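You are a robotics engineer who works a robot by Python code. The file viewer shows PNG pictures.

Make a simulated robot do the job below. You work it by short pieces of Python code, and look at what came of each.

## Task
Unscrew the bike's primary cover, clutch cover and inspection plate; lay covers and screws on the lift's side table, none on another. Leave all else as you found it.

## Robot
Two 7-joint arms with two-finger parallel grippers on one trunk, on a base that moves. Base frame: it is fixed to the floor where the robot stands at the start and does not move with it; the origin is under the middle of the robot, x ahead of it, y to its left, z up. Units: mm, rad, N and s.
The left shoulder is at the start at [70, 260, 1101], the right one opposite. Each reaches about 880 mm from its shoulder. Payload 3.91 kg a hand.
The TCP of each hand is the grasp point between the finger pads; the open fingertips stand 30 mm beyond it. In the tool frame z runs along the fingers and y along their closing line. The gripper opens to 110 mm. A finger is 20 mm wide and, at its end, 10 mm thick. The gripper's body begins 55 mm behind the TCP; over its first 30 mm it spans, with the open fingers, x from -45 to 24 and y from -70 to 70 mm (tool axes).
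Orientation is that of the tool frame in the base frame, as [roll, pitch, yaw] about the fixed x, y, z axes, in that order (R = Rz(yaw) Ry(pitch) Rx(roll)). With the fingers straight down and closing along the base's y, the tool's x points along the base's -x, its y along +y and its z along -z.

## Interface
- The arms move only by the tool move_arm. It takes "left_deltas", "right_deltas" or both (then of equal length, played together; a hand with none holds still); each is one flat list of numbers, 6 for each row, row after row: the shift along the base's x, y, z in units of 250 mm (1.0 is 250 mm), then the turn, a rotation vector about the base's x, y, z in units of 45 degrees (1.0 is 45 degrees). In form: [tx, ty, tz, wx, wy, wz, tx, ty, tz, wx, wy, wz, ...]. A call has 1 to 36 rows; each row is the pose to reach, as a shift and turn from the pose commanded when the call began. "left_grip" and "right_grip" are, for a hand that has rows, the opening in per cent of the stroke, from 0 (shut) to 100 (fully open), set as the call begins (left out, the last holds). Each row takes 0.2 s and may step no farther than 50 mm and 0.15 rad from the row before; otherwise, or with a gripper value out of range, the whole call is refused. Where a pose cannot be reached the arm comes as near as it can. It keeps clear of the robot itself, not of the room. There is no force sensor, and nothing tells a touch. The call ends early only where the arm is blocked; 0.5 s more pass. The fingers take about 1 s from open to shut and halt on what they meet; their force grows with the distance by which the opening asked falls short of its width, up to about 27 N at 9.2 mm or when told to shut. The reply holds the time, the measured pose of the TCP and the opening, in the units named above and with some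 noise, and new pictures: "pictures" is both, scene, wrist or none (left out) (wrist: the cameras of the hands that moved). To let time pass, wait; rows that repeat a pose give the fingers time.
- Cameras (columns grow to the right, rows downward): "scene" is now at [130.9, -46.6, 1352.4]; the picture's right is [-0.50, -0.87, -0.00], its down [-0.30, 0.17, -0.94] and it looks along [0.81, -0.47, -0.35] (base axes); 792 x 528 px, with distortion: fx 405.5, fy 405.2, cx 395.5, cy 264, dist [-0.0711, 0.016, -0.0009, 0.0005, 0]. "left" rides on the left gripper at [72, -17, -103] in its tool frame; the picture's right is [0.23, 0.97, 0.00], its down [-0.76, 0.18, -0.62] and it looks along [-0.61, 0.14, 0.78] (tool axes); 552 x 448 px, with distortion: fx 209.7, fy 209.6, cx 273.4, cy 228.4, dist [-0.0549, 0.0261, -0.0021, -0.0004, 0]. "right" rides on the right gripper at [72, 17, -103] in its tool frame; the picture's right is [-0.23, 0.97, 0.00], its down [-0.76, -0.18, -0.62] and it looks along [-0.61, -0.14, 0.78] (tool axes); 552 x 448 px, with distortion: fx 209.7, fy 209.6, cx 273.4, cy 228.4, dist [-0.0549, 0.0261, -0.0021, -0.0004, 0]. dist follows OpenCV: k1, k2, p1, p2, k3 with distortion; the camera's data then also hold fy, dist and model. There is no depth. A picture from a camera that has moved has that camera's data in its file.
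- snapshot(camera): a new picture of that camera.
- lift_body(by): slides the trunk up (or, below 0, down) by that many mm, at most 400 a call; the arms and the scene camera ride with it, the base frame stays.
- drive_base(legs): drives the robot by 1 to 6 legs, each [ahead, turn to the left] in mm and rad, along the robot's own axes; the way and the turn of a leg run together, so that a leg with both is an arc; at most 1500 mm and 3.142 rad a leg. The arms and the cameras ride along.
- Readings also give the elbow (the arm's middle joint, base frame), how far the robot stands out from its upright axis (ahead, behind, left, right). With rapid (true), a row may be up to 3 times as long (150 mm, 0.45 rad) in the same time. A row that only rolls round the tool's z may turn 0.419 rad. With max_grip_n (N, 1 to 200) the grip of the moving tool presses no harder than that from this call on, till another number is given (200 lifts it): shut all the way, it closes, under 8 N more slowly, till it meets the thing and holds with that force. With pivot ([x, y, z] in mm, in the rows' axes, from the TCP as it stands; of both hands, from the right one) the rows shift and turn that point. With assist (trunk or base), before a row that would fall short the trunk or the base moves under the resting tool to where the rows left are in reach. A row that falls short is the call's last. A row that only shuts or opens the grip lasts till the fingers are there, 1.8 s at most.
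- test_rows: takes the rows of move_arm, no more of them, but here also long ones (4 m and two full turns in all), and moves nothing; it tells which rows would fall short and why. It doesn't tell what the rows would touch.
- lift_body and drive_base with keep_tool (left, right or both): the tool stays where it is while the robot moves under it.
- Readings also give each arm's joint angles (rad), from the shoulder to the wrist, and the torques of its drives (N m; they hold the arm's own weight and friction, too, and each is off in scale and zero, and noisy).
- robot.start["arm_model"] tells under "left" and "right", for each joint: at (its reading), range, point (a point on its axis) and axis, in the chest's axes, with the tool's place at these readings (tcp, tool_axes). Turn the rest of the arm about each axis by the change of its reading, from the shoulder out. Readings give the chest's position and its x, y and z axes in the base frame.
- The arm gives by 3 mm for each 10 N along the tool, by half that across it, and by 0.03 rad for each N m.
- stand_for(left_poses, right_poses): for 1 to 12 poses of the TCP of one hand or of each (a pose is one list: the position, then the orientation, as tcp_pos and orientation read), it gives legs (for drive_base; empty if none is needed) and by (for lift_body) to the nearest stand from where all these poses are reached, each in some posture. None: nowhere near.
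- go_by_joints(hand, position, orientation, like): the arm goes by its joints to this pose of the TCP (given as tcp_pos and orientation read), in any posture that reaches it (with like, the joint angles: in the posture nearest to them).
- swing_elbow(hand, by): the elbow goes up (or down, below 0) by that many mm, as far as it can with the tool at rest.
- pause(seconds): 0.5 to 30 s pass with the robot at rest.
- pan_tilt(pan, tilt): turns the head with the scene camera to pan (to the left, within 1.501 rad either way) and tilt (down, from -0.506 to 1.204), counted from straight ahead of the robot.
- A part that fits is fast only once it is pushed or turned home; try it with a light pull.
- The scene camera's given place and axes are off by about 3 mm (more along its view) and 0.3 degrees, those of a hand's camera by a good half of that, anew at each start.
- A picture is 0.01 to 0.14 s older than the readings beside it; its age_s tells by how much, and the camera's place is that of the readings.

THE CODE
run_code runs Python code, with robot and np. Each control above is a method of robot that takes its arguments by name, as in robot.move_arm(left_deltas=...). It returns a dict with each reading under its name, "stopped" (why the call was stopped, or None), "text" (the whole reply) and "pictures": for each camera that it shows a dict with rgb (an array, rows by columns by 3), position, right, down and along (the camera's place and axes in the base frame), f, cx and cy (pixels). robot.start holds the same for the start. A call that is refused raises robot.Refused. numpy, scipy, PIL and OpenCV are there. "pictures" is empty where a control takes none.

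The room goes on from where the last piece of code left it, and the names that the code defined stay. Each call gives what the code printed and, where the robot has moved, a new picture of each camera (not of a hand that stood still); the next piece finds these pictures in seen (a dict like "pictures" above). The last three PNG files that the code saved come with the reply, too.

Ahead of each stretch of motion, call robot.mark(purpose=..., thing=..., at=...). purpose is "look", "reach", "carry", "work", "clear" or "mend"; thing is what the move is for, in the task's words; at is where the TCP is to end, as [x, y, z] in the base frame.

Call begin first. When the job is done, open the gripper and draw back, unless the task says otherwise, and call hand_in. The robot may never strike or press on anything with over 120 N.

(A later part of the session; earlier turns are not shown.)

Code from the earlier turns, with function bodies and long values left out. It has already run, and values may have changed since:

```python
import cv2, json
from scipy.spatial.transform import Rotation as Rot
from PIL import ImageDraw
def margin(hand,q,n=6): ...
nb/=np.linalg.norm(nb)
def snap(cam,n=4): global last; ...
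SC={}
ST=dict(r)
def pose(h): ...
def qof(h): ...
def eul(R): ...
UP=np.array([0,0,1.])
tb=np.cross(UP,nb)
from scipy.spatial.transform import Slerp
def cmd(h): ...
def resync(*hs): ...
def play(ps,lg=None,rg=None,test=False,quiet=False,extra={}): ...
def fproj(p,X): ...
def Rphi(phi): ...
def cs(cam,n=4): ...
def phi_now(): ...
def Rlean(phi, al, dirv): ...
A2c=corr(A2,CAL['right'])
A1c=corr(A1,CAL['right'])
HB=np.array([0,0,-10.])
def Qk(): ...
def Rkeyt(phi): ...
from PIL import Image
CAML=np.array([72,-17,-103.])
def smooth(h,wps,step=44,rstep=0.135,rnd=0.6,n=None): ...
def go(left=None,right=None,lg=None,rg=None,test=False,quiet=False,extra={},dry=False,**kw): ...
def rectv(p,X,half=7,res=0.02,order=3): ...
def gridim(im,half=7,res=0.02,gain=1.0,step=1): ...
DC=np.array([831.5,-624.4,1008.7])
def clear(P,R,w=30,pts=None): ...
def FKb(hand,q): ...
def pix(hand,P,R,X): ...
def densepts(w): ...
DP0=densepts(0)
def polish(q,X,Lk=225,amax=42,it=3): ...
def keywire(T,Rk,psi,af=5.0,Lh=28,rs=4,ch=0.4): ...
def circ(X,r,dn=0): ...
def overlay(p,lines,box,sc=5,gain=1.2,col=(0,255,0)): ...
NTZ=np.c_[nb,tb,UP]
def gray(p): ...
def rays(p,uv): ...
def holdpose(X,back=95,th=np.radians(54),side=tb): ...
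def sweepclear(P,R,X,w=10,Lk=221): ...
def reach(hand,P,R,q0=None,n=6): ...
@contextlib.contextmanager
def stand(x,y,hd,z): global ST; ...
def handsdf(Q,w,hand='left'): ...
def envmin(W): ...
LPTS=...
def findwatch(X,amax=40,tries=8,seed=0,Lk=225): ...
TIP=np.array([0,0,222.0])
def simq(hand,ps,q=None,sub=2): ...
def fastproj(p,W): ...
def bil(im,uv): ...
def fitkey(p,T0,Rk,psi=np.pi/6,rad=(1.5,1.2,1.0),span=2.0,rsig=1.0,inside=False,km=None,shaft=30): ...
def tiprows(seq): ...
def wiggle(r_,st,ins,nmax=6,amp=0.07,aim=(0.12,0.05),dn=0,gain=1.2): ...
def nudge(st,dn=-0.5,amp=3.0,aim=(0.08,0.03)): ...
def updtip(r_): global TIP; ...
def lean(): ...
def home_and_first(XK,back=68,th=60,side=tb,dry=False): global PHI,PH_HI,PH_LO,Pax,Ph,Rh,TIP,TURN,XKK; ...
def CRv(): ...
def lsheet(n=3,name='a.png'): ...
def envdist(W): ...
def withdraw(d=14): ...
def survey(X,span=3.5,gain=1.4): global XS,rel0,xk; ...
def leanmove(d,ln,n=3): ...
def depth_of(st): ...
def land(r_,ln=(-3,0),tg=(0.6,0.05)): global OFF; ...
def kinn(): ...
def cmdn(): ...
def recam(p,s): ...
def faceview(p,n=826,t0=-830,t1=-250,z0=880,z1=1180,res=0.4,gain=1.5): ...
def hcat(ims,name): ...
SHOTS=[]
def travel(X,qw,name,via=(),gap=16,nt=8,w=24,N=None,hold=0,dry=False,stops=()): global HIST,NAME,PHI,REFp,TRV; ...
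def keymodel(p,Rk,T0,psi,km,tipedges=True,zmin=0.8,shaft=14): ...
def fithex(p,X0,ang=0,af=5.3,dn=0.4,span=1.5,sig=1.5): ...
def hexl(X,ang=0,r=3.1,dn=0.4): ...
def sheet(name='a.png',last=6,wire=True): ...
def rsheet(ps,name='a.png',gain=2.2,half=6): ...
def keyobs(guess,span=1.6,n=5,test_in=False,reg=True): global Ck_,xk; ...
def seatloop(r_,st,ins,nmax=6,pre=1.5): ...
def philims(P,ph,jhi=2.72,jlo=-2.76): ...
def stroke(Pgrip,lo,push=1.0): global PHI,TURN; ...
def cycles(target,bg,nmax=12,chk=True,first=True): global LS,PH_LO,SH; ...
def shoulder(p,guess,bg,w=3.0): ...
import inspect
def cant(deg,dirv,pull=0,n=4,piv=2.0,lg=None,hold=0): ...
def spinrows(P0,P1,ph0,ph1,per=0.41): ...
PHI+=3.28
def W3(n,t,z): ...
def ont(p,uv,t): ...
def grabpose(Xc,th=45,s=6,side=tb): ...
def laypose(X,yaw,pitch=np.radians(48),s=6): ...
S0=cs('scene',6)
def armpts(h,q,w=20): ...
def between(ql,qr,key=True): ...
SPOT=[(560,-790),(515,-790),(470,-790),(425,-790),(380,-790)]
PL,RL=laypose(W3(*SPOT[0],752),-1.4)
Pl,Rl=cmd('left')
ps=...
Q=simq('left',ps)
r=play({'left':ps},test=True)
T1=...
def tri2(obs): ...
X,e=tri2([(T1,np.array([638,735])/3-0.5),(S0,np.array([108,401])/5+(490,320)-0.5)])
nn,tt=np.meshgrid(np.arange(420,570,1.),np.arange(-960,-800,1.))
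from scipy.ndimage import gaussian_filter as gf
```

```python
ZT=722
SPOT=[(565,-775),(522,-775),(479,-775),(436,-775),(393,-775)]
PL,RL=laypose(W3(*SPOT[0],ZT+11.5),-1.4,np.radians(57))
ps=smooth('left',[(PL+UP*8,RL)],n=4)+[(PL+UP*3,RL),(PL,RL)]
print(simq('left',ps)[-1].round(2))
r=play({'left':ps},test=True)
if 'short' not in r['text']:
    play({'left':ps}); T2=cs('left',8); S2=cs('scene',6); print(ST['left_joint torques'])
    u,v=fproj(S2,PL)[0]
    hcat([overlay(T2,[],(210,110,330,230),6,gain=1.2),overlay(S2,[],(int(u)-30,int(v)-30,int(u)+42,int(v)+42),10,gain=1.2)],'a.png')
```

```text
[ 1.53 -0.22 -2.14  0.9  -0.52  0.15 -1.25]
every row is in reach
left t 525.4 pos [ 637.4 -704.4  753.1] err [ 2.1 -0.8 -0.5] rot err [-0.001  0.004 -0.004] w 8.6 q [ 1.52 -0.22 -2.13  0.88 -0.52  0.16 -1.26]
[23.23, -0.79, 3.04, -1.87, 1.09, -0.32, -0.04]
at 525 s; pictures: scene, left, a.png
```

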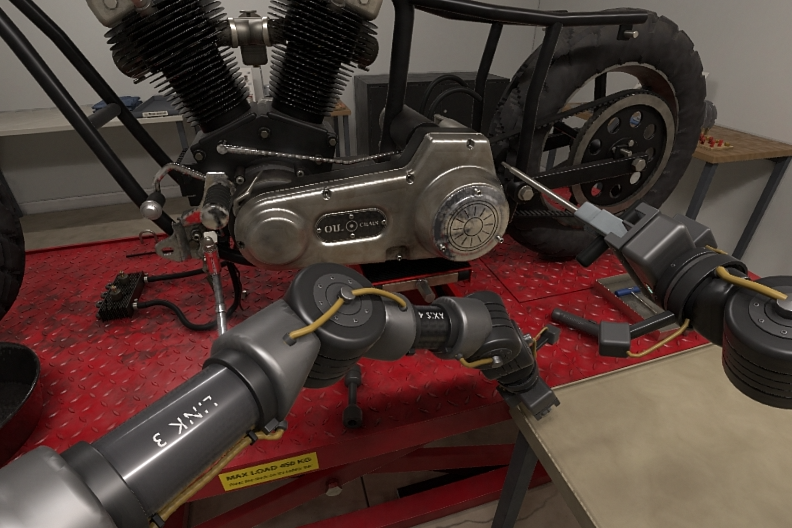

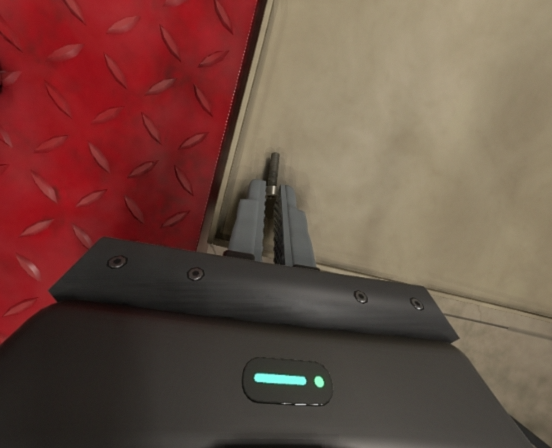

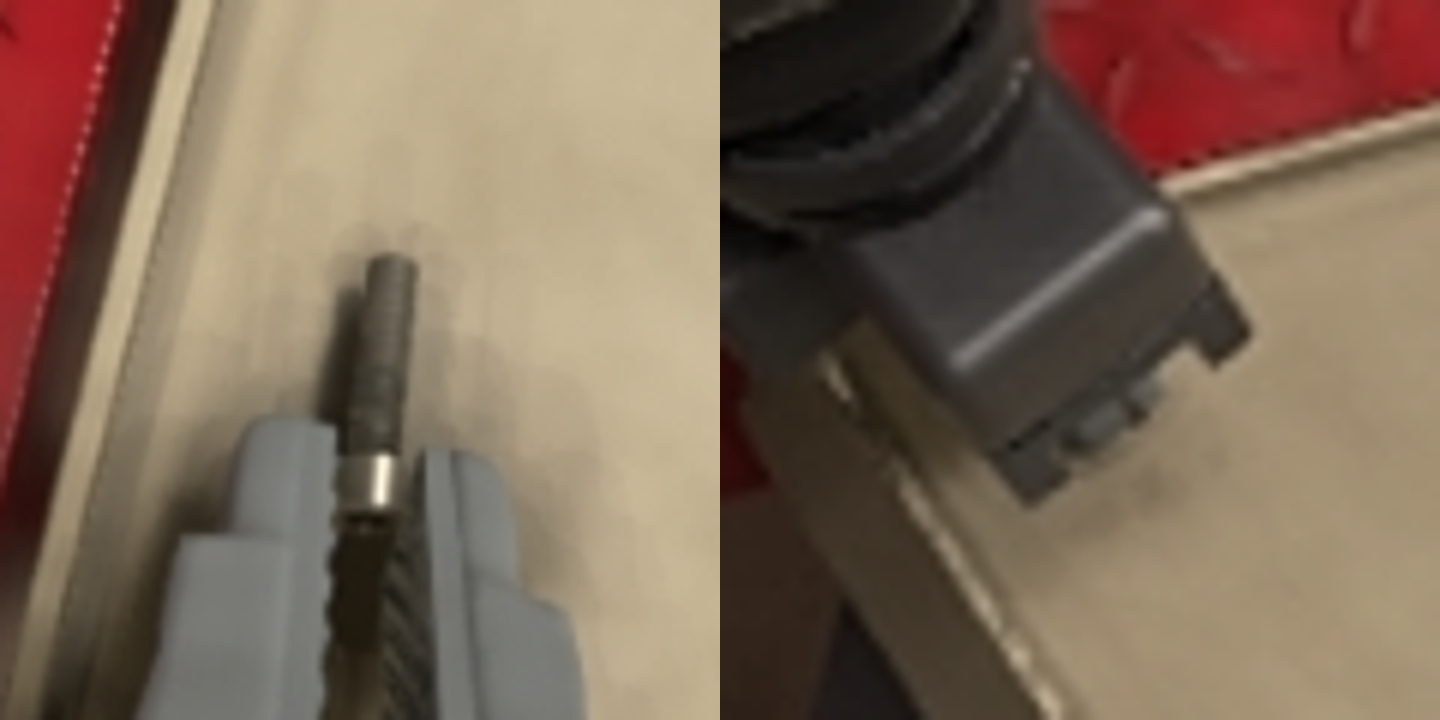

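```python
nn,tt=np.meshgrid(np.arange(440,530,0.7),np.arange(-930,-800,0.7))
for z in np.arange(708,728,1.5):
    W=nn[...,None]*nb+tt[...,None]*tb+z*UP; a=bil(gray(T1),fastproj(T1,W)); a=gf(a,1.5)-gf(a,8); b=bil(gray(T2),fastproj(T2,W)); b=gf(b,1.5)-gf(b,8)
    print(z,round(np.corrcoef(a.ravel(),b.ravel())[0,1],3),end='; ')
nn,tt=np.meshgrid(np.arange(620,680,0.7),np.arange(-900,-790,0.7)); print()
for z in np.arange(712,730,1.5):
    W=nn[...,None]*nb+tt[...,None]*tb+z*UP; a=bil(gray(T1),fastproj(T1,W)); a=gf(a,1)-gf(a,8); b=bil(gray(T2),fastproj(T2,W)); b=gf(b,1)-gf(b,8)
    print(z,round(np.corrcoef(a.ravel(),b.ravel())[0,1],3),end='; ')
Pl,Rl=pose('left'); print('\nfinger corner z',(Pl+Rl@[-10,0,30])[2],'screw end',(Pl+Rl@[23.4-2.3,0,47.1+2.3])[2])
```

```text
708.0 0.512; 709.5 0.544; 711.0 0.575; 712.5 0.604; 714.0 0.631; 715.5 0.654; 717.0 0.672; 718.5 0.683; 720.0 0.687; 721.5 0.684; 723.0 0.672; 724.5 0.65; 726.0 0.62; 727.5 0.585; 
712.0 0.789; 713.5 0.802; 715.0 0.807; 716.5 0.806; 718.0 0.797; 719.5 0.782; 721.0 0.759; 722.5 0.73; 724.0 0.695; 725.5 0.658; 727.0 0.62; 728.5 0.579; 
finger corner z 722.4940867838548 screw end 723.1638386446404
at 525 s; pictures: none, as the robot has not moved
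```

```python
ZT=720
Pl,Rl=cmd('left'); Pd=Pl-UP*2.5
play({'left':[(Pd,Rl)]},quiet=True)
robot.mark(purpose='clear',thing='top rear screw',at=[float(v) for v in Pd+UP*60])
play({'left':[(Pd,Rl)]*3+[(Pd+UP*d+tb*d*0.25,Rl) for d in(6,22,45,62)]},lg=22); T3=cs('left',6)
S3=cs('scene',8); faceview(S3,n=810,t0=-830,t1=-600,z0=890,z1=1170,res=0.3).save('b.png')
overlay(T3,[],(180,100,380,300),4,gain=1.2).save('a.png'); print(len(SHOTS),[ (np.array(p['position'])@NTZ).round() for p in SHOTS])
```

```text
left t 528.2 pos [ 635.7 -688.9  813.7] err [ 1.9 -0.7  0.6] rot err [0.001 0.002 0.001] w 21.7 q [ 1.65 -0.13 -2.06  1.08 -0.59  0.12 -1.2 ]
1 [array([ 424., -821.,  929.])]
at 528 s; pictures: scene, left, b.png, a.png
```

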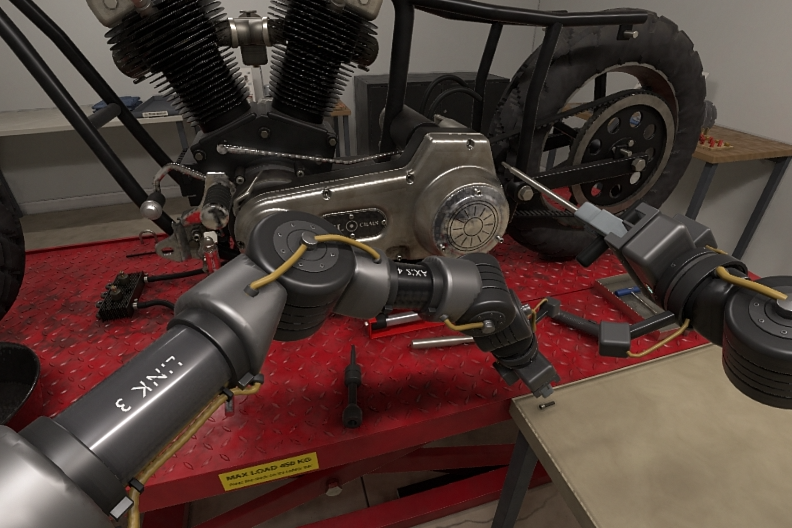

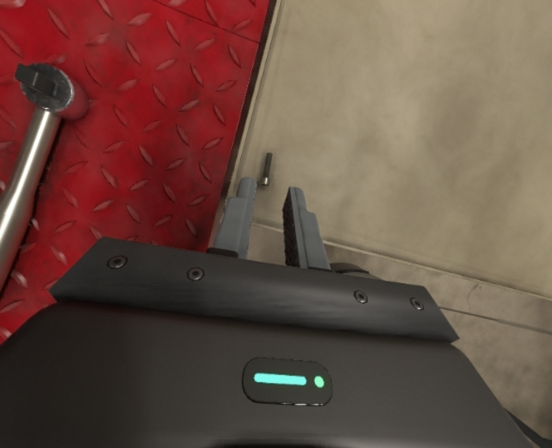

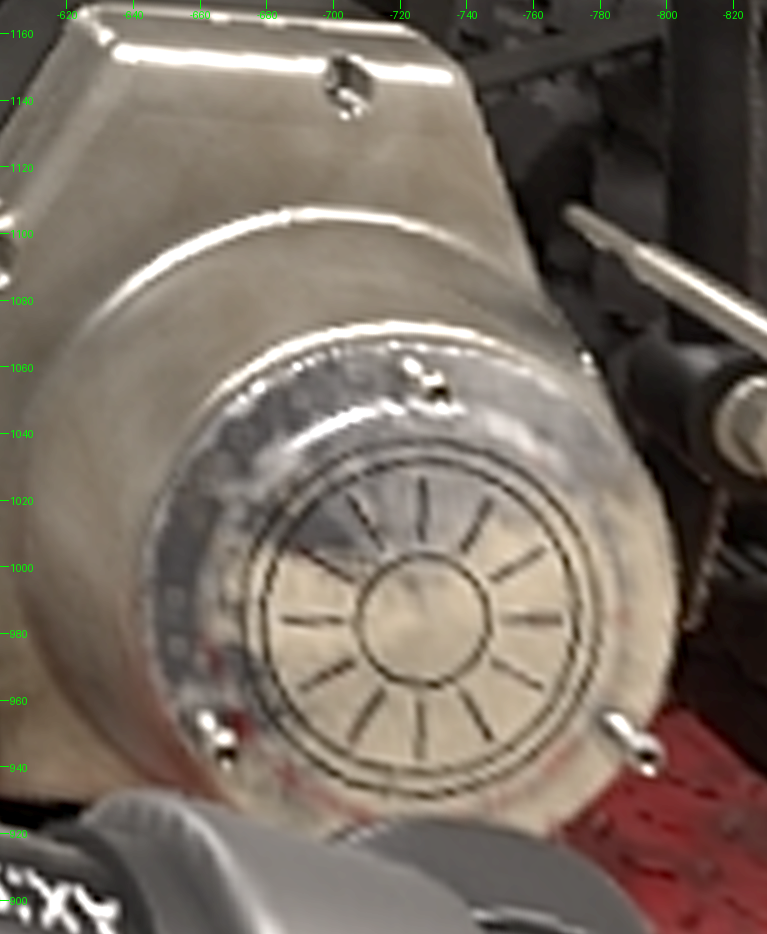

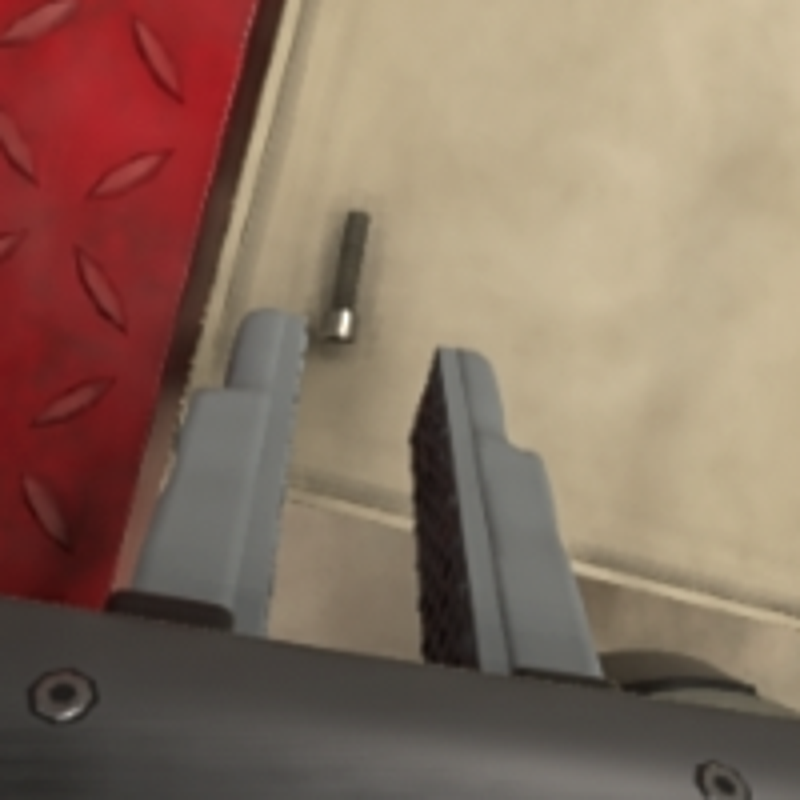

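```python
R9=cs('right',12); print((np.array(R9['position'])@NTZ).round())
hcat([faceview(SHOTS[0],n=825,t0=-830,t1=-670,z0=890,z1=1110,res=0.25,gain=2),faceview(R9,n=825,t0=-830,t1=-670,z0=890,z1=1110,res=0.25,gain=2)],'a.png')
pics=[(k,v) for k,v in globals().items() if isinstance(v,dict) and 'rgb' in v and 'position' in v]
print([(k,(np.array(v['position'])@NTZ).round().tolist()) for k,v in pics if np.array(v['position'])@tb<-720])
```

```text
[ 382. -642. 1104.]
[('P4r', [105.0, -911.0, 1293.0]), ('A1', [516.0, -770.0, 1083.0]), ('A2', [591.0, -787.0, 1058.0]), ('A3', [360.0, -832.0, 885.0]), ('A4', [360.0, -832.0, 885.0]), ('A5', [360.0, -833.0, 885.0]), ('A6', [359.0, -833.0, 884.0]), ('A7', [448.0, -800.0, 886.0]), ('A8', [448.0, -801.0, 885.0]), ('A9', [448.0, -801.0, 885.0]), ('A2c', [588.0, -787.0, 1061.0]), ('A1c', [513.0, -771.0, 1085.0]), ('T1', [573.0, -748.0, 954.0]), ('T2', [580.0, -766.0, 878.0]), ('T3', [581.0, -751.0, 939.0])]
at 528 s; pictures: a.png
```

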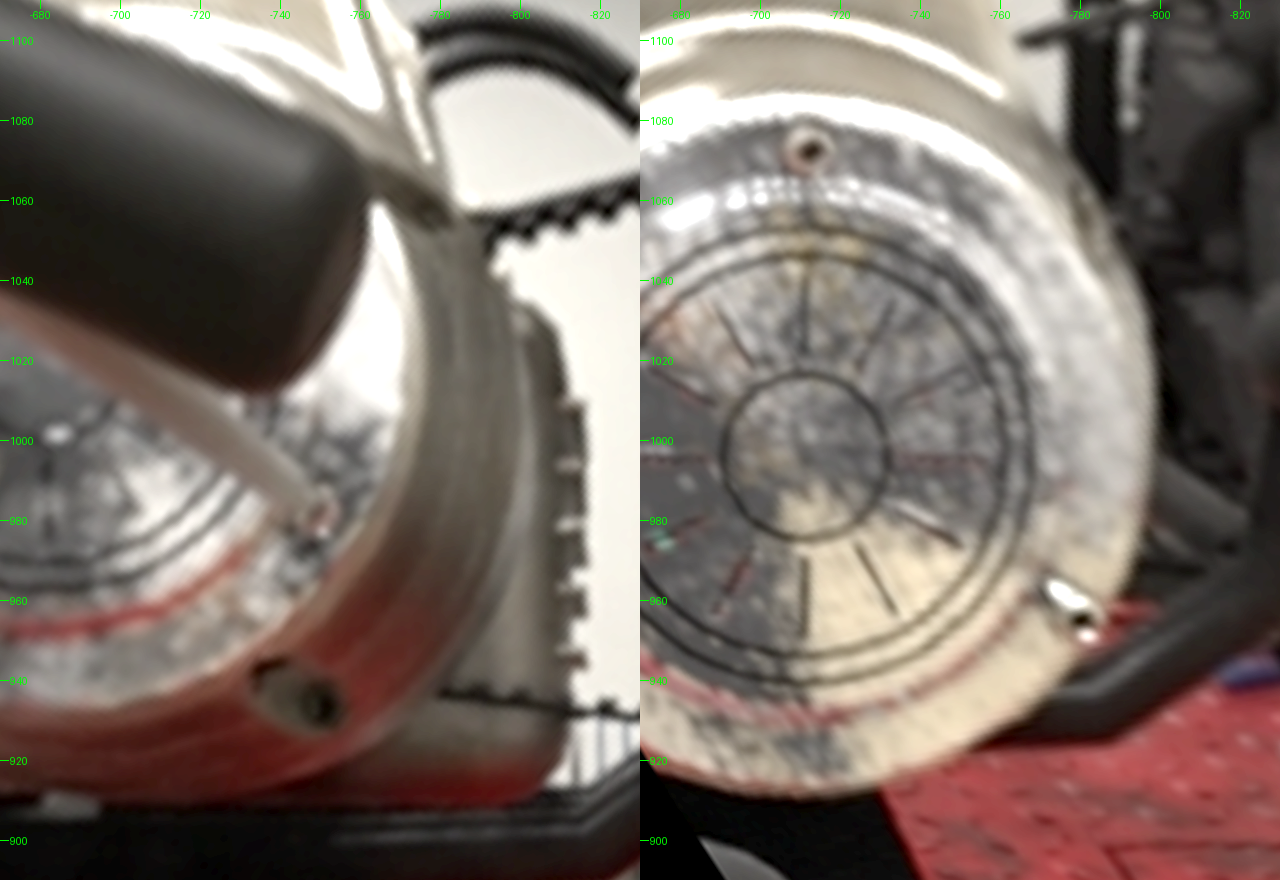

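```python
ims=[]
for p,k in((A2c,'rear'),(A1c,'rear'),(SHOTS[0],'botrear')):
    ims.append(gridim(rectv(p,SC[k],half=26,res=0.1),half=26,res=0.1,gain=2.0,step=5))
hcat(ims,'a.png')
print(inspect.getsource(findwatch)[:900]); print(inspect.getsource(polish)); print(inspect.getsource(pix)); print(CAML, len(DP0), len(LPTS))
```

```text
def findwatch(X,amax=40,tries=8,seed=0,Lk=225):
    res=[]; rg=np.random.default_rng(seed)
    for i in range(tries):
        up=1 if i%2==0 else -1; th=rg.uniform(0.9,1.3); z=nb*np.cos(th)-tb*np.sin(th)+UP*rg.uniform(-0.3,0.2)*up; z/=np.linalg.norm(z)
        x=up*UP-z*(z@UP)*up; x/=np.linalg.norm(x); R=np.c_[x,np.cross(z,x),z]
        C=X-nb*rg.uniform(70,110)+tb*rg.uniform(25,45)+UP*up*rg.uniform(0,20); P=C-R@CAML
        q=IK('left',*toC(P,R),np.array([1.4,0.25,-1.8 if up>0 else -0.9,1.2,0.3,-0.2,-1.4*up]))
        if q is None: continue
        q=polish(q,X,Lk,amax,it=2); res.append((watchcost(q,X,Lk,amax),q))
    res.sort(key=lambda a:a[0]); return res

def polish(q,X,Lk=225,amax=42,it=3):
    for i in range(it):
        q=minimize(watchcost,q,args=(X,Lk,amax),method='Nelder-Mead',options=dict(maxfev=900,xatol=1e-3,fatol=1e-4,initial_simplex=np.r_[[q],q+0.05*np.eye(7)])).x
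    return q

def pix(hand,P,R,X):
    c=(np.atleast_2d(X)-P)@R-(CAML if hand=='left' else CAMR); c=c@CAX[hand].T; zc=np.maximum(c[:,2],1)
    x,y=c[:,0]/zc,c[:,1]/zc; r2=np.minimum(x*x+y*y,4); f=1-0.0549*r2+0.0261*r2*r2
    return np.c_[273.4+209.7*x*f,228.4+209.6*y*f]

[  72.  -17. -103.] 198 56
at 528 s; pictures: a.png
```

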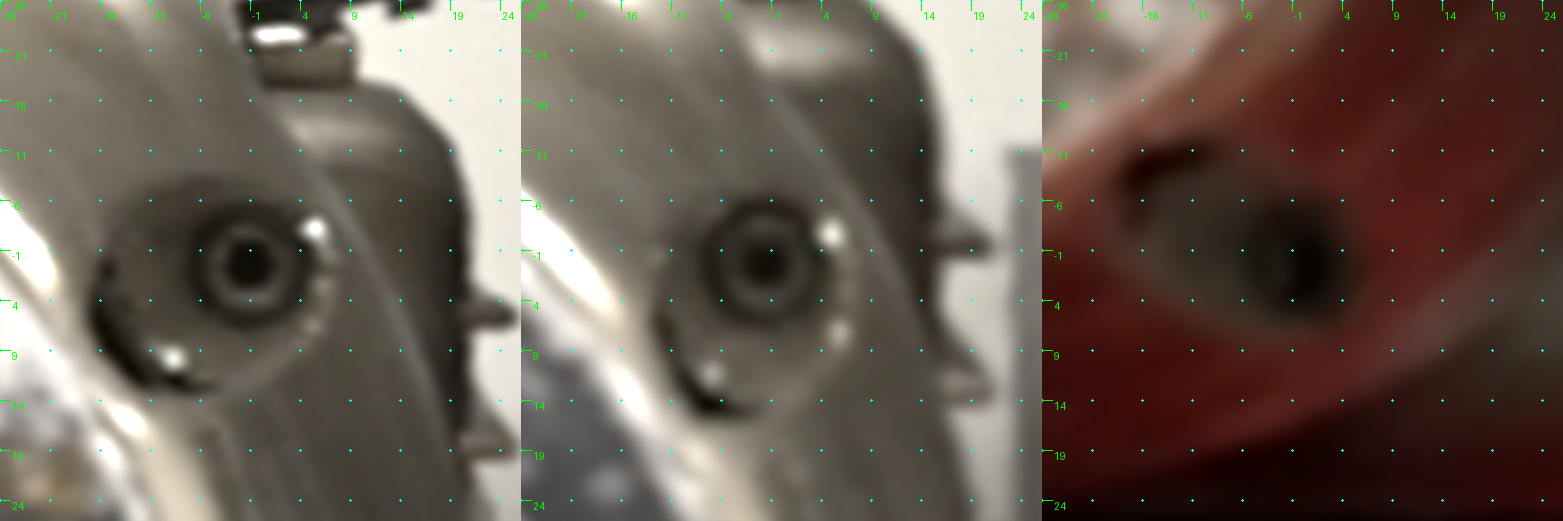

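```python
_envd=envdist
def envdist(W):
    D=_envd(W); W=np.atleast_2d(W); n=W@nb; r=np.hypot(W@tb-DC@tb,W[:,2]-DC[2])
    d=np.c_[(r-(80+(n-773)*0.42))*0.92,772-n,r-101]; D['dome']=np.linalg.norm(np.maximum(d,0),axis=1)*np.where((d>0).sum(1)>1,0.85,1)+np.minimum(d.max(1),0)
    D['deck']=W[:,2]-np.where(n>610,745,728); return D
def sidev(a): a=np.radians(a); return tb*np.cos(a)+UP*np.sin(a)
def holdsearch(X,q0=None,backs=range(60,125,10),ths=(45,52,60,68),sides=range(-60,75,15),top=4,minc=10):
    out=[]
    for b in backs:
        for th in ths:
            for sa in sides:
                P,R=holdpose(X,back=b,th=np.radians(th),side=sidev(sa)); e=clear(P,R,pts=densepts(24))[0]; s=sweepclear(P,R,X-nb*0)
                if min(e,s)<minc: continue
                q=reach('left',P,R,q0 if q0 is not None else np.array([1.5,0.25,-1.3,1.25,-0.15,-0.5,-0.15]))
                if q is None: continue
                mg=margin('left',q,7); pts=FKb('left',q)[2]; fa=np.linspace(pts[3],pts[5],8); ef=envmin(fa).min()-62
                out.append((round(min(e,s,25,mg*80,ef)-0.03*abs(sa)-0.02*b,1),b,th,sa,e,s,round(mg,2),round(ef)))
    out.sort(reverse=True); return out[:top]
for hd in(-0.389,-0.75):
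    with stand(83,-330,hd,1102):
        for k in('rear','botrear'):
            X=SC[k]+nb*2.3; print(hd,k,holdsearch(X))
```

```text
-0.389 rear [(np.float64(3.5), 100, 68, 45, 17.0, np.float64(14.8), np.float64(0.09), 89)]
-0.389 botrear [(11.5, 100, 68, 0, 13.5, np.float64(14.8), np.float64(0.58), 69)]
-0.75 rear [(np.float64(11.5), 100, 68, 45, 17.0, np.float64(14.8), np.float64(0.31), 81), (np.float64(5.1), 100, 68, 60, 17.0, np.float64(14.8), np.float64(0.11), 104)]
-0.75 botrear [(11.5, 100, 68, 0, 13.5, np.float64(14.8), np.float64(0.95), 69)]
at 528 s; pictures: none, as the robot has not moved
```

```python
def rightlims(X,q0=None):
    P=X+nb*(6.3-222); best=None
    q=reach('right',P,Rphi(3.14),np.array([1.35,0.55,-1.0,1.95,-0.45,-0.9,1.8]) if q0 is None else q0)
    if q is None: return None
    out=[]
    for sg,lim in((1,2.72),(-1,-2.76)):
        phs=3.14+sg*np.arange(0,7,0.15); Q=simq('right',[(P,Rphi(a)) for a in phs],q,sub=1); i=int(np.argmax(sg*Q[:,6]>=sg*lim))
        out.append((round(float(phs[i]),2),round(float(min(margin('right',x) for x in Q[:i+1])),2),int(FKb('right',Q[i])[2][3][2])))
    return out
for hd,x,y in((-0.389,83,-330),(-0.6,83,-330),(-0.75,83,-330)):
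    with stand(x,y,hd,1102):
        print('---',hd)
        for k in('rear','botrear','botmid','topcorner','topmid','botfront'):
            X=SC[k]+nb*2.3; print(k,rightlims(X),holdsearch(X,backs=(96,100,104),ths=(64,68,72),sides=(22,30,38,45),top=1) if k=='rear' else '')
        mm=[]
        for n_,t_ in SPOT[1:]+[(565,-835),(479,-835),(393,-835)]:
            P,R=laypose(W3(n_,t_,731),-1.4,np.radians(57)); q=reach('left',P,R,np.array([1.53,-0.22,-2.14,0.9,-0.52,0.15,-1.25])); mm.append(None if q is None else round(float(margin('left',q,7)),2))
        print('spots',mm)
```

```text
--- -0.389
rear [(4.94, 0.69, 919), (-1.36, 0.37, 1170)] [(11.7, 100, 68, 38, 14.8, np.float64(14.8), np.float64(0.3), 82)]
botrear [(5.24, 0.76, 843), (-1.21, 0.21, 1091)] 
botmid [(5.69, 0.46, 786), (-1.96, -0.37, 1203)] 
topcorner [(5.84, 0.13, 828), (3.14, 0.54, 1015)] 
topmid [(5.84, 0.23, 926), (3.14, 0.41, 1115)] 
botfront [(5.84, 0.16, 830), (-3.76, -0.38, 1186)] 
spots [0.18, 0.17, 0.14, 0.09, None, None, None]
--- -0.6
rear [(5.09, 0.53, 900), (-2.11, -0.34, 1271)] [(14.8, 100, 72, 45, 18.2, np.float64(21.3), np.float64(0.41), 83)]
botrear [(5.39, 0.48, 830), (-1.96, -0.48, 1178)] 
botmid [(5.84, 0.15, 788), (3.14, 0.45, 912)] 
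topcorner [(6.14, -0.22, 862), (3.14, 0.49, 1015)] 
topmid [(6.14, -0.18, 861), (3.14, 0.19, 1093)] 
botfront [(5.99, -0.05, 805), (3.14, 0.1, 969)] 
spots [0.47, 0.45, 0.4, 0.33, 0.33, 0.3, 0.21]
--- -0.75
rear [(5.24, 0.28, 906), (-2.86, -0.87, 1240)] [(14.8, 100, 72, 45, 18.2, np.float64(21.3), np.float64(0.32), 80)]
botrear [(5.54, 0.24, 840), (-3.16, -1.05, 1149)] 
botmid [(5.99, -0.06, 808), (3.14, 0.28, 919)] 
topcorner [(6.14, -0.36, 887), (3.14, 0.32, 1020)] 
topmid [(6.29, -0.39, 878), (3.14, 0.04, 1082)] 
botfront None 
spots [0.46, 0.48, 0.49, 0.5, 0.45, 0.49, 0.4]
at 528 s; pictures: none, as the robot has not moved
```

```python
def keyR(phi,deg=0,dirv=None): return Rphi(phi) if not deg else Rlean(phi,np.radians(deg),dirv)
def keyP(T,R): return T-R@TIP,R
def mid(R0,R1,s): return Slerp([0,1],Rot.from_matrix([R0,R1]))(s).as_matrix()
def check2(ps,w=24,verbose=False):
    N=len(next(iter(ps.values()))); Ql=simq('left',ps['left']) if 'left' in ps else [qof('left')]*N; Qr=simq('right',ps['right']) if 'right' in ps else [qof('right')]*N
    o=[]
    for ql,qr in zip(Ql,Qr):
        Pl,Rl,pl=FKb('left',ql); Pr,Rr,pr=FKb('right',qr); K_=Pr+np.linspace(0,1,45)[:,None]*(Rr@TIP)
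        o.append([between(ql,qr)[0],handsdf((K_-Pl)@Rl,w).min()-4.4,clear(Pl,Rl,pts=densepts(w))[0],envmin(np.linspace(pl[3],pl[5],6)).min()-62,envmin(K_[-8:]).min()-3,margin('left',ql,7),margin('right',qr,7),pr[3][2]])
    o=np.array(o); nm=['arms','key-hand','left-env','forearm','tip-env','mgL','mgR','elbowR']
    print('rows',N,{k:round(float(v),2 if 'mg' in k else 0) for k,v in zip(nm,o.min(0))},'qL',Ql[-1].round(2),'qR',Qr[-1].round(2))
    if verbose: print(o.round(1))
    return o.min(0)
TIP=np.array([0,0,222.]); NAME='primary cover screw (rear)'
XK=W3(831.5,-777.5,1055.5); HOLD=dict(back=100,th=np.radians(68),side=sidev(38))
Ph,Rh=holdpose(XK,**HOLD); Pw=Ph-Rh[:,2]*50-nb*4
R1=keyR(np.pi/3,5,-tb); R0=cmd('right')[1]; Rm=keyR((PHI+np.pi/3)/2-0.3)
wr=[keyP(XK-nb*95-tb*6,Rm),keyP(XK-nb*50-tb*4,R1)]
Rl=cmd('left')[1]; wl=[(W3(610,-640,900),mid(Rl,Rh,0.35)),(W3(660,-640,1040),mid(Rl,Rh,0.85)),(Pw,Rh)]
ps=go(left=wl,right=wr,dry=True,rnd=1.5); c=check2(ps,verbose=True)
```

```text
rows 22 {'arms': 89.0, 'key-hand': 27.0, 'left-env': 39.0, 'forearm': 88.0, 'tip-env': 5.0, 'mgL': 0.34, 'mgR': 0.17, 'elbowR': 943.0} qL [ 1.85  0.07 -1.59  1.01 -0.81 -0.11  0.08] qR [ 1.03  0.78 -0.91  1.95 -0.24 -0.5  -0.82]
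[[  89.   106.9   65.   129.8   68.3    0.3    0.2 1040.1]
 [ 100.   118.1   75.5  129.5   63.8    0.4    0.2 1026. ]
 [ 110.   111.3   86.2  123.1   59.8    0.5    0.2 1013. ]
 [ 119.   105.6   92.2  112.5   55.9    0.5    0.2 1001.2]
 [ 129.   108.2   91.4  104.5   51.8    0.6    0.2  990.5]
 [ 135.   115.    84.9   98.    48.1    0.6    0.2  980.8]
 [ 125.   119.2   78.9   93.1   44.6    0.7    0.2  972.3]
 [ 117.   124.8   75.1   90.    41.4    0.7    0.3  964.9]
 [ 112.   128.3   69.6   88.3   38.5    0.7    0.3  958.5]
 [ 109.   122.4   67.7   88.    35.9    0.8    0.3  953.1]
 [ 109.   119.4   68.4   88.6   33.6    0.8    0.3  948.6]
 [ 114.   121.3   71.9   89.3   31.4    0.8    0.3  945.1]
 [ 119.   124.8   77.6   90.    28.8    0.8    0.4  943.2]
 [ 124.   117.2   84.7   91.4   25.5    0.7    0.4  942.9]
 [ 129.   111.    85.    93.4   21.6    0.7    0.4  944.2]
 [ 131.   103.    79.1   96.4   17.5    0.7    0.4  946.6]
 [ 126.    93.1   77.6  100.7   14.1    0.7    0.4  949.5]
 [ 120.    80.8   71.4  104.8   11.7    0.7    0.5  952.8]
 [ 113.    65.5   65.   110.3   10.4    0.7    0.5  956.5]
 [ 106.    49.1   55.6  118.7    7.7    0.6    0.5  960.4]
 [ 100.    34.6   48.2  131.2    7.3    0.5    0.5  964.5]
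 [  97.    26.5   38.8  127.1    4.9    0.5    0.6  968.8]]
at 528 s; pictures: none, as the robot has not moved
```

```python
Pq,Rq=pose('right'); Tg=Pq+Rq@TIP; u,v=fproj(R9,Tg)[0]; print(u,v,HB)
a=overlay(R9,keywire(Tg,Rq@Qk(),np.pi/6,ch=0,Lh=28,rs=4.34)[1:],(int(u)-16,int(v)-12,int(u)+16,int(v)+32),20,gain=1.6); b=overlay(R9,[],(int(u)-16,int(v)-12,int(u)+16,int(v)+32),20,gain=1.6); hcat([a,b],'a.png')
u2,v2=fproj(S3,Tg)[0]; overlay(S3,keywire(Tg,Rq@Qk(),np.pi/6,ch=0,Lh=28,rs=4.34)[1:],(int(u2)-15,int(v2)-15,int(u2)+45,int(v2)+30),16).save('b.png')
```

```text
271.5839626739949 129.38695535895252 [  0.   0. -10.]
at 528 s; pictures: a.png, b.png
```

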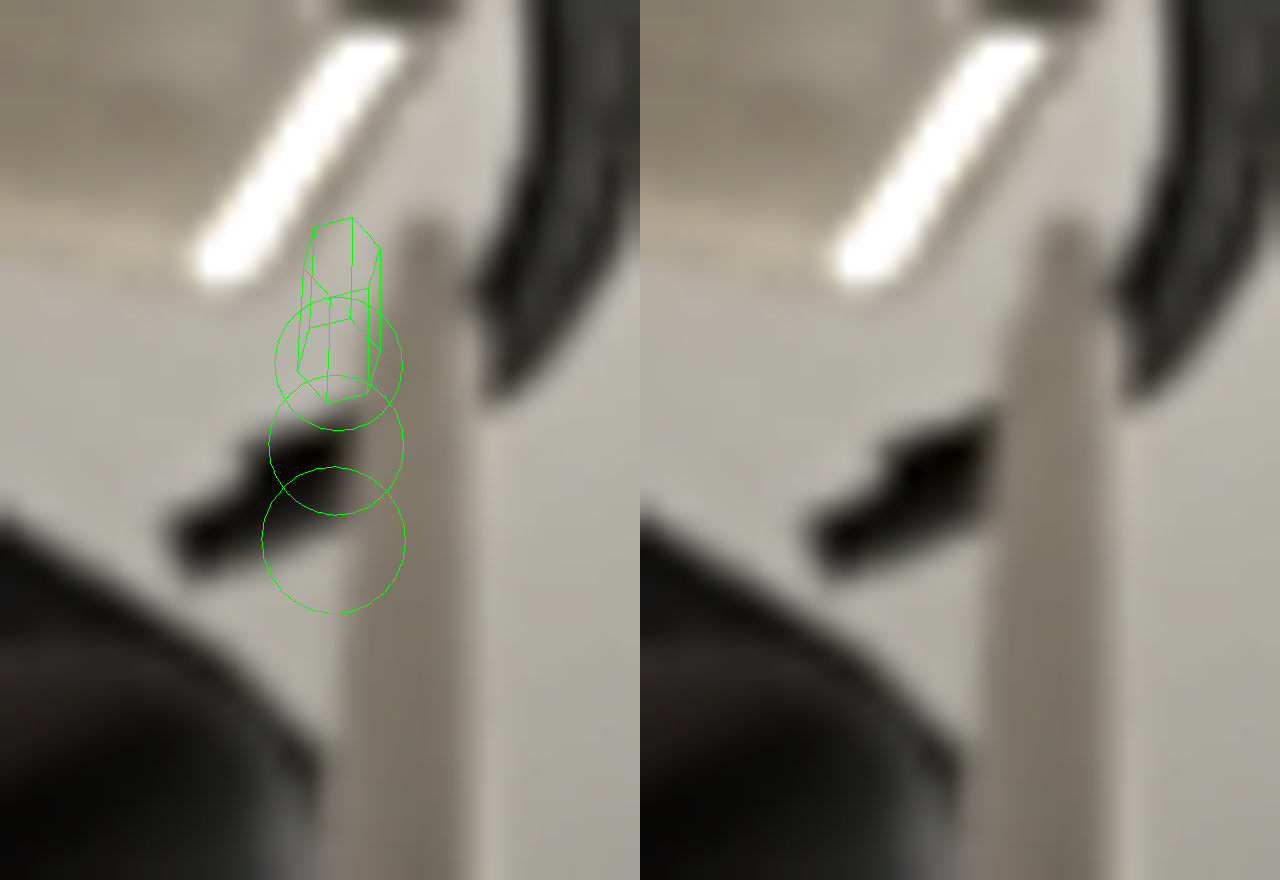

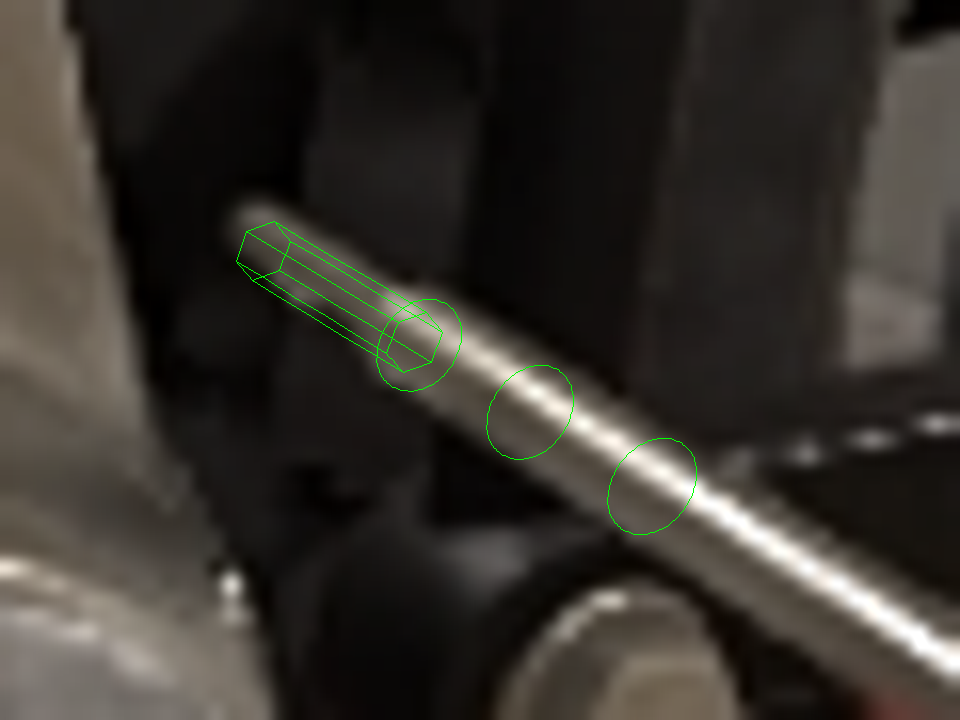

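```python
TIP=np.array([0,2.5,222.])
wr=[keyP(XK-nb*98-tb*8,Rm),keyP(XK-nb*58-tb*8+UP*1,R1)]
ps=go(left=wl,right=wr,dry=True,rnd=1.5); c=check2(ps)
r=play(ps,test=True)
if 'short' not in r['text']:
    robot.mark(purpose='reach',thing=NAME+' with the key',at=[float(v) for v in ps['right'][-1][0]])
    play(ps); PHI=np.pi/3
    def rview(n=14,name='a.png',sc=20,gain=1.8,save=True):
        p=cs('right',n); I=overlay(p,[],(254,108,298,152),sc,gain=gain)
        if save: I.save(name)
        return p,I
    V0,I=rview(); print('pred screw',(fproj(V0,XK)[0]+0.5-(254,108))*20,'tip',(fproj(V0,pose('right')[0]+pose('right')[1]@TIP)[0]+0.5-(254,108))*20)
```

```text
rows 22 {'arms': 89.0, 'key-hand': 27.0, 'left-env': 39.0, 'forearm': 88.0, 'tip-env': 11.0, 'mgL': 0.34, 'mgR': 0.17, 'elbowR': 946.0} qL [ 1.85  0.07 -1.59  1.01 -0.81 -0.11  0.08] qR [ 1.02  0.8  -0.89  1.97 -0.25 -0.5  -0.8 ]
every row is in reach
left t 533.1 pos [ 776.  -662.9 1088.2] err [ 2.2  0.3 -0.4] rot err [-0.     0.001  0.003] w 21.7 q [ 1.85  0.07 -1.61  1.01 -0.8  -0.11  0.09]
right t 533.1 pos [ 628.7 -742.2 1058.5] err [ 1.1  4.  -0.2] rot err [0.203 0.035 0.006] w 16.2 q [ 1.    0.79 -0.87  1.97 -0.25 -0.5  -0.61]
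pred screw [458.159 211.625] tip [440.812 413.756]
at 533 s; pictures: scene, right, left, a.png
```

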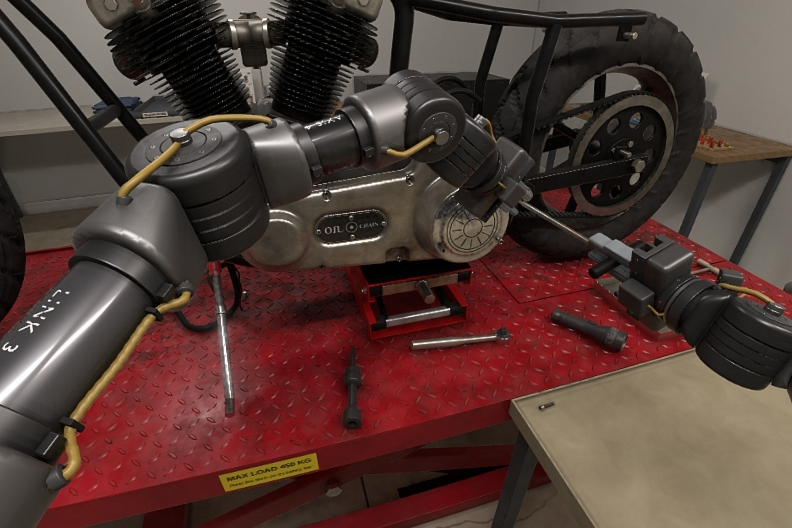

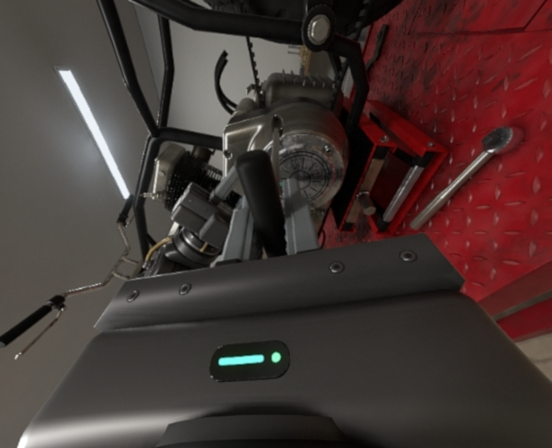

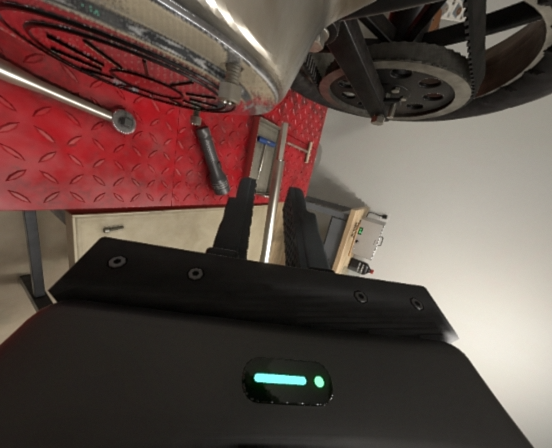

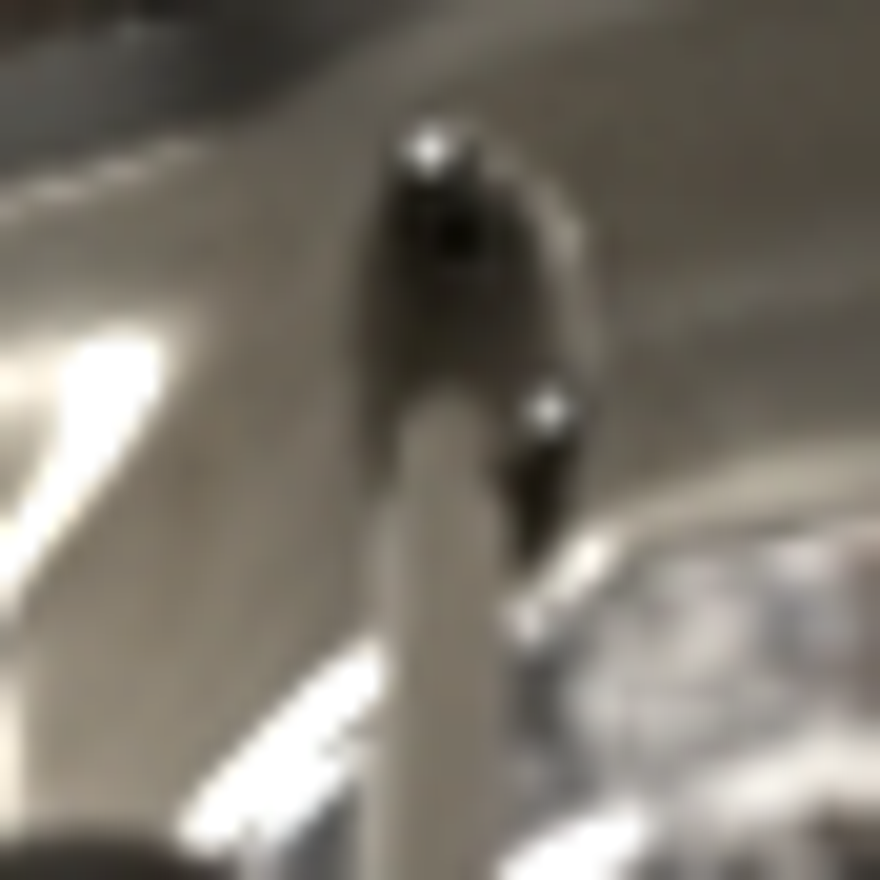

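```python
print(np.round(eul(Rphi(-1.6)),3),'measured then (1.583,-0.168,1.661)', 'phi_now',phi_now(),PHI)
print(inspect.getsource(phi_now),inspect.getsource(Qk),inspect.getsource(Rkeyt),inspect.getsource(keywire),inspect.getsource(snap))
def enh(p,box=(264,110,290,140),sc=30,lo=0,hi=110,marks=()):
    a=np.asarray(p['rgb'],np.float32).mean(2)[box[1]:box[3],box[0]:box[2]]; a=cv2.resize(a,None,fx=sc,fy=sc,interpolation=cv2.INTER_CUBIC)
    I=Image.fromarray(np.clip((a-lo)/(hi-lo),0,1).__pow__(0.7).__mul__(255).astype(np.uint8)).convert('RGB'); d=ImageDraw.Draw(I)
    for l,c in marks:
        uv=(fastproj(p,l)+0.5-np.array(box[:2]))*sc; d.line([tuple(x) for x in uv],fill=c)
    return I
V0=cs('right',30); L0=cs('left',8)
Pq,Rq=pose('right'); Tg=Pq+Rq@TIP
x,e,ok=fitkey(L0,Tg,Rq@Qk(),span=4.5,rsig=3); print('left cam tip - kin',((x[:3]-Tg)@NTZ).round(2),e,ok,x[3:])
u,v=fproj(L0,Tg)[0]
hcat([enh(V0,marks=[(circ(XK,4.75),(0,255,0)),(circ(XK,2.9),(0,255,0)),(circ(Tg,2.7),(255,0,0))]),enh(V0)],'a.png')
overlay(L0,keywire(x[:3],Rq@Qk()@Rot.from_rotvec([x[4],x[5],0]).as_matrix(),x[3],ch=0,Lh=28,rs=4.34)[1:]+[circ(XK,4.75)],(int(u)-50,int(v)-70,int(u)+50,int(v)+50),7,gain=1.3).save('b.png')
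```

```text
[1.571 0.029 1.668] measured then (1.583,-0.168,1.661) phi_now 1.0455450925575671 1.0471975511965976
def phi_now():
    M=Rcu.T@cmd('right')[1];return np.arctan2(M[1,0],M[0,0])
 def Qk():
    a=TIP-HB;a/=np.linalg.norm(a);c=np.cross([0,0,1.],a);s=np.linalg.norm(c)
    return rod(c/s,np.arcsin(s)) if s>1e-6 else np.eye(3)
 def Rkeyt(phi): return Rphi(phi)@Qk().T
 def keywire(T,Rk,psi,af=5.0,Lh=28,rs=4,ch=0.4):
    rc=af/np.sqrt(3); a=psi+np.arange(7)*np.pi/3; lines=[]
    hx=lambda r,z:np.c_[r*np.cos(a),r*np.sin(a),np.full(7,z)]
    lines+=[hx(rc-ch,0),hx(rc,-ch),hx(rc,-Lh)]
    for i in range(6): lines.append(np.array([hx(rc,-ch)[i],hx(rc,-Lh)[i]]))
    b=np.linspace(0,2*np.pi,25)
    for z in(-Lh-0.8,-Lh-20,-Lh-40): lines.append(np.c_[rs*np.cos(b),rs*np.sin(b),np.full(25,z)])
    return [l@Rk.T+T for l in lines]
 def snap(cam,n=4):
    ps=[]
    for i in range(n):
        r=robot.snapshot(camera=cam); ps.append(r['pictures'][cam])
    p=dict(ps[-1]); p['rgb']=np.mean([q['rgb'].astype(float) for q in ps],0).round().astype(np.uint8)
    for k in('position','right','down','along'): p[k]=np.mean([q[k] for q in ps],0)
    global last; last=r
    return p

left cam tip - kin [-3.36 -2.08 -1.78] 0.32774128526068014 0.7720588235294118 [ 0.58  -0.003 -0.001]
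at 533 s; pictures: a.png, b.png
```

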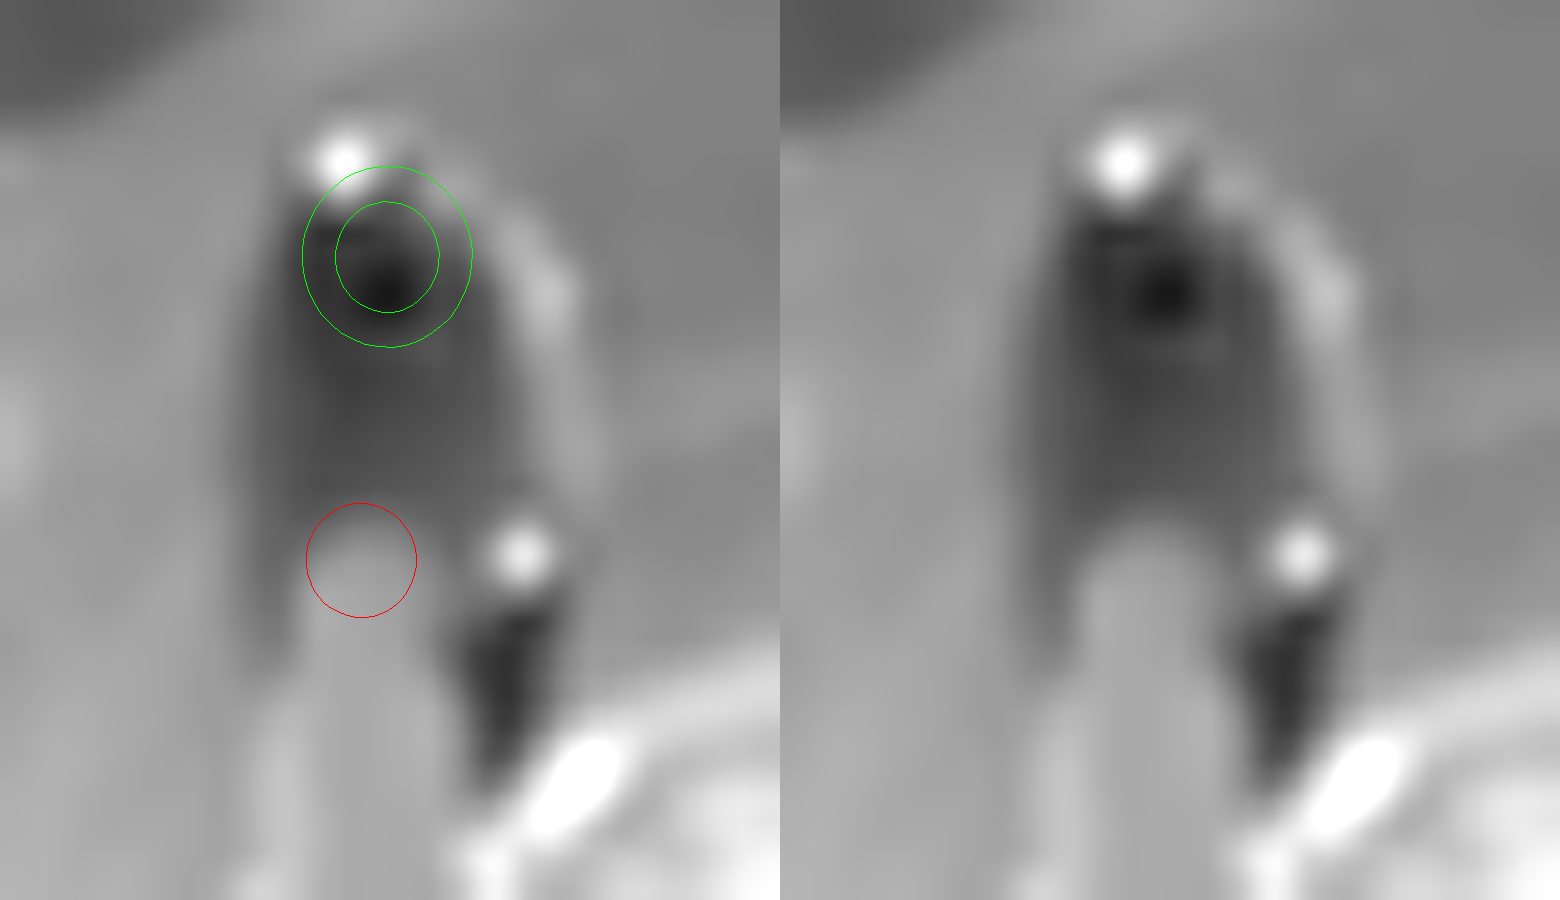

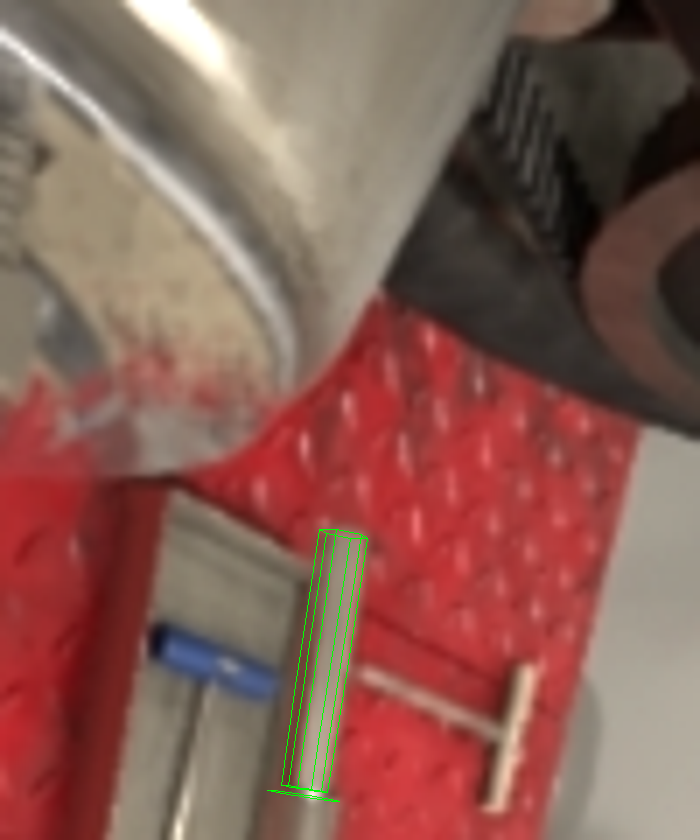

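```python
resync('right'); R1=keyR(np.pi/3,5,-tb)
XS=XK.copy()
go(right=[keyP(XK-nb*9+tb*0.5,R1)],n=5); V1=cs('right',30); L1=cs('left',6)
def kt(): Pq,Rq=pose('right'); return Pq+Rq@TIP
print('kin',((kt()-XK)@NTZ).round(1))
mk_=lambda:[(circ(XK,4.75),(0,255,0)),(circ(XK,2.9),(0,255,0)),(circ(kt(),2.7),(255,0,0))]
hcat([enh(V1,marks=mk_()),enh(V1)],'a.png')
```

```text
right t 534.6 pos [ 674.3 -734.8 1057.5] err [-1.2 -1.8 -0.2] rot err [-0.008 -0.005  0.001] w 16.2 q [ 1.06  0.68 -0.93  1.82 -0.23 -0.47 -0.87]
kin [-10.4  -0.9   0.6]
at 535 s; pictures: scene, right, a.png
```

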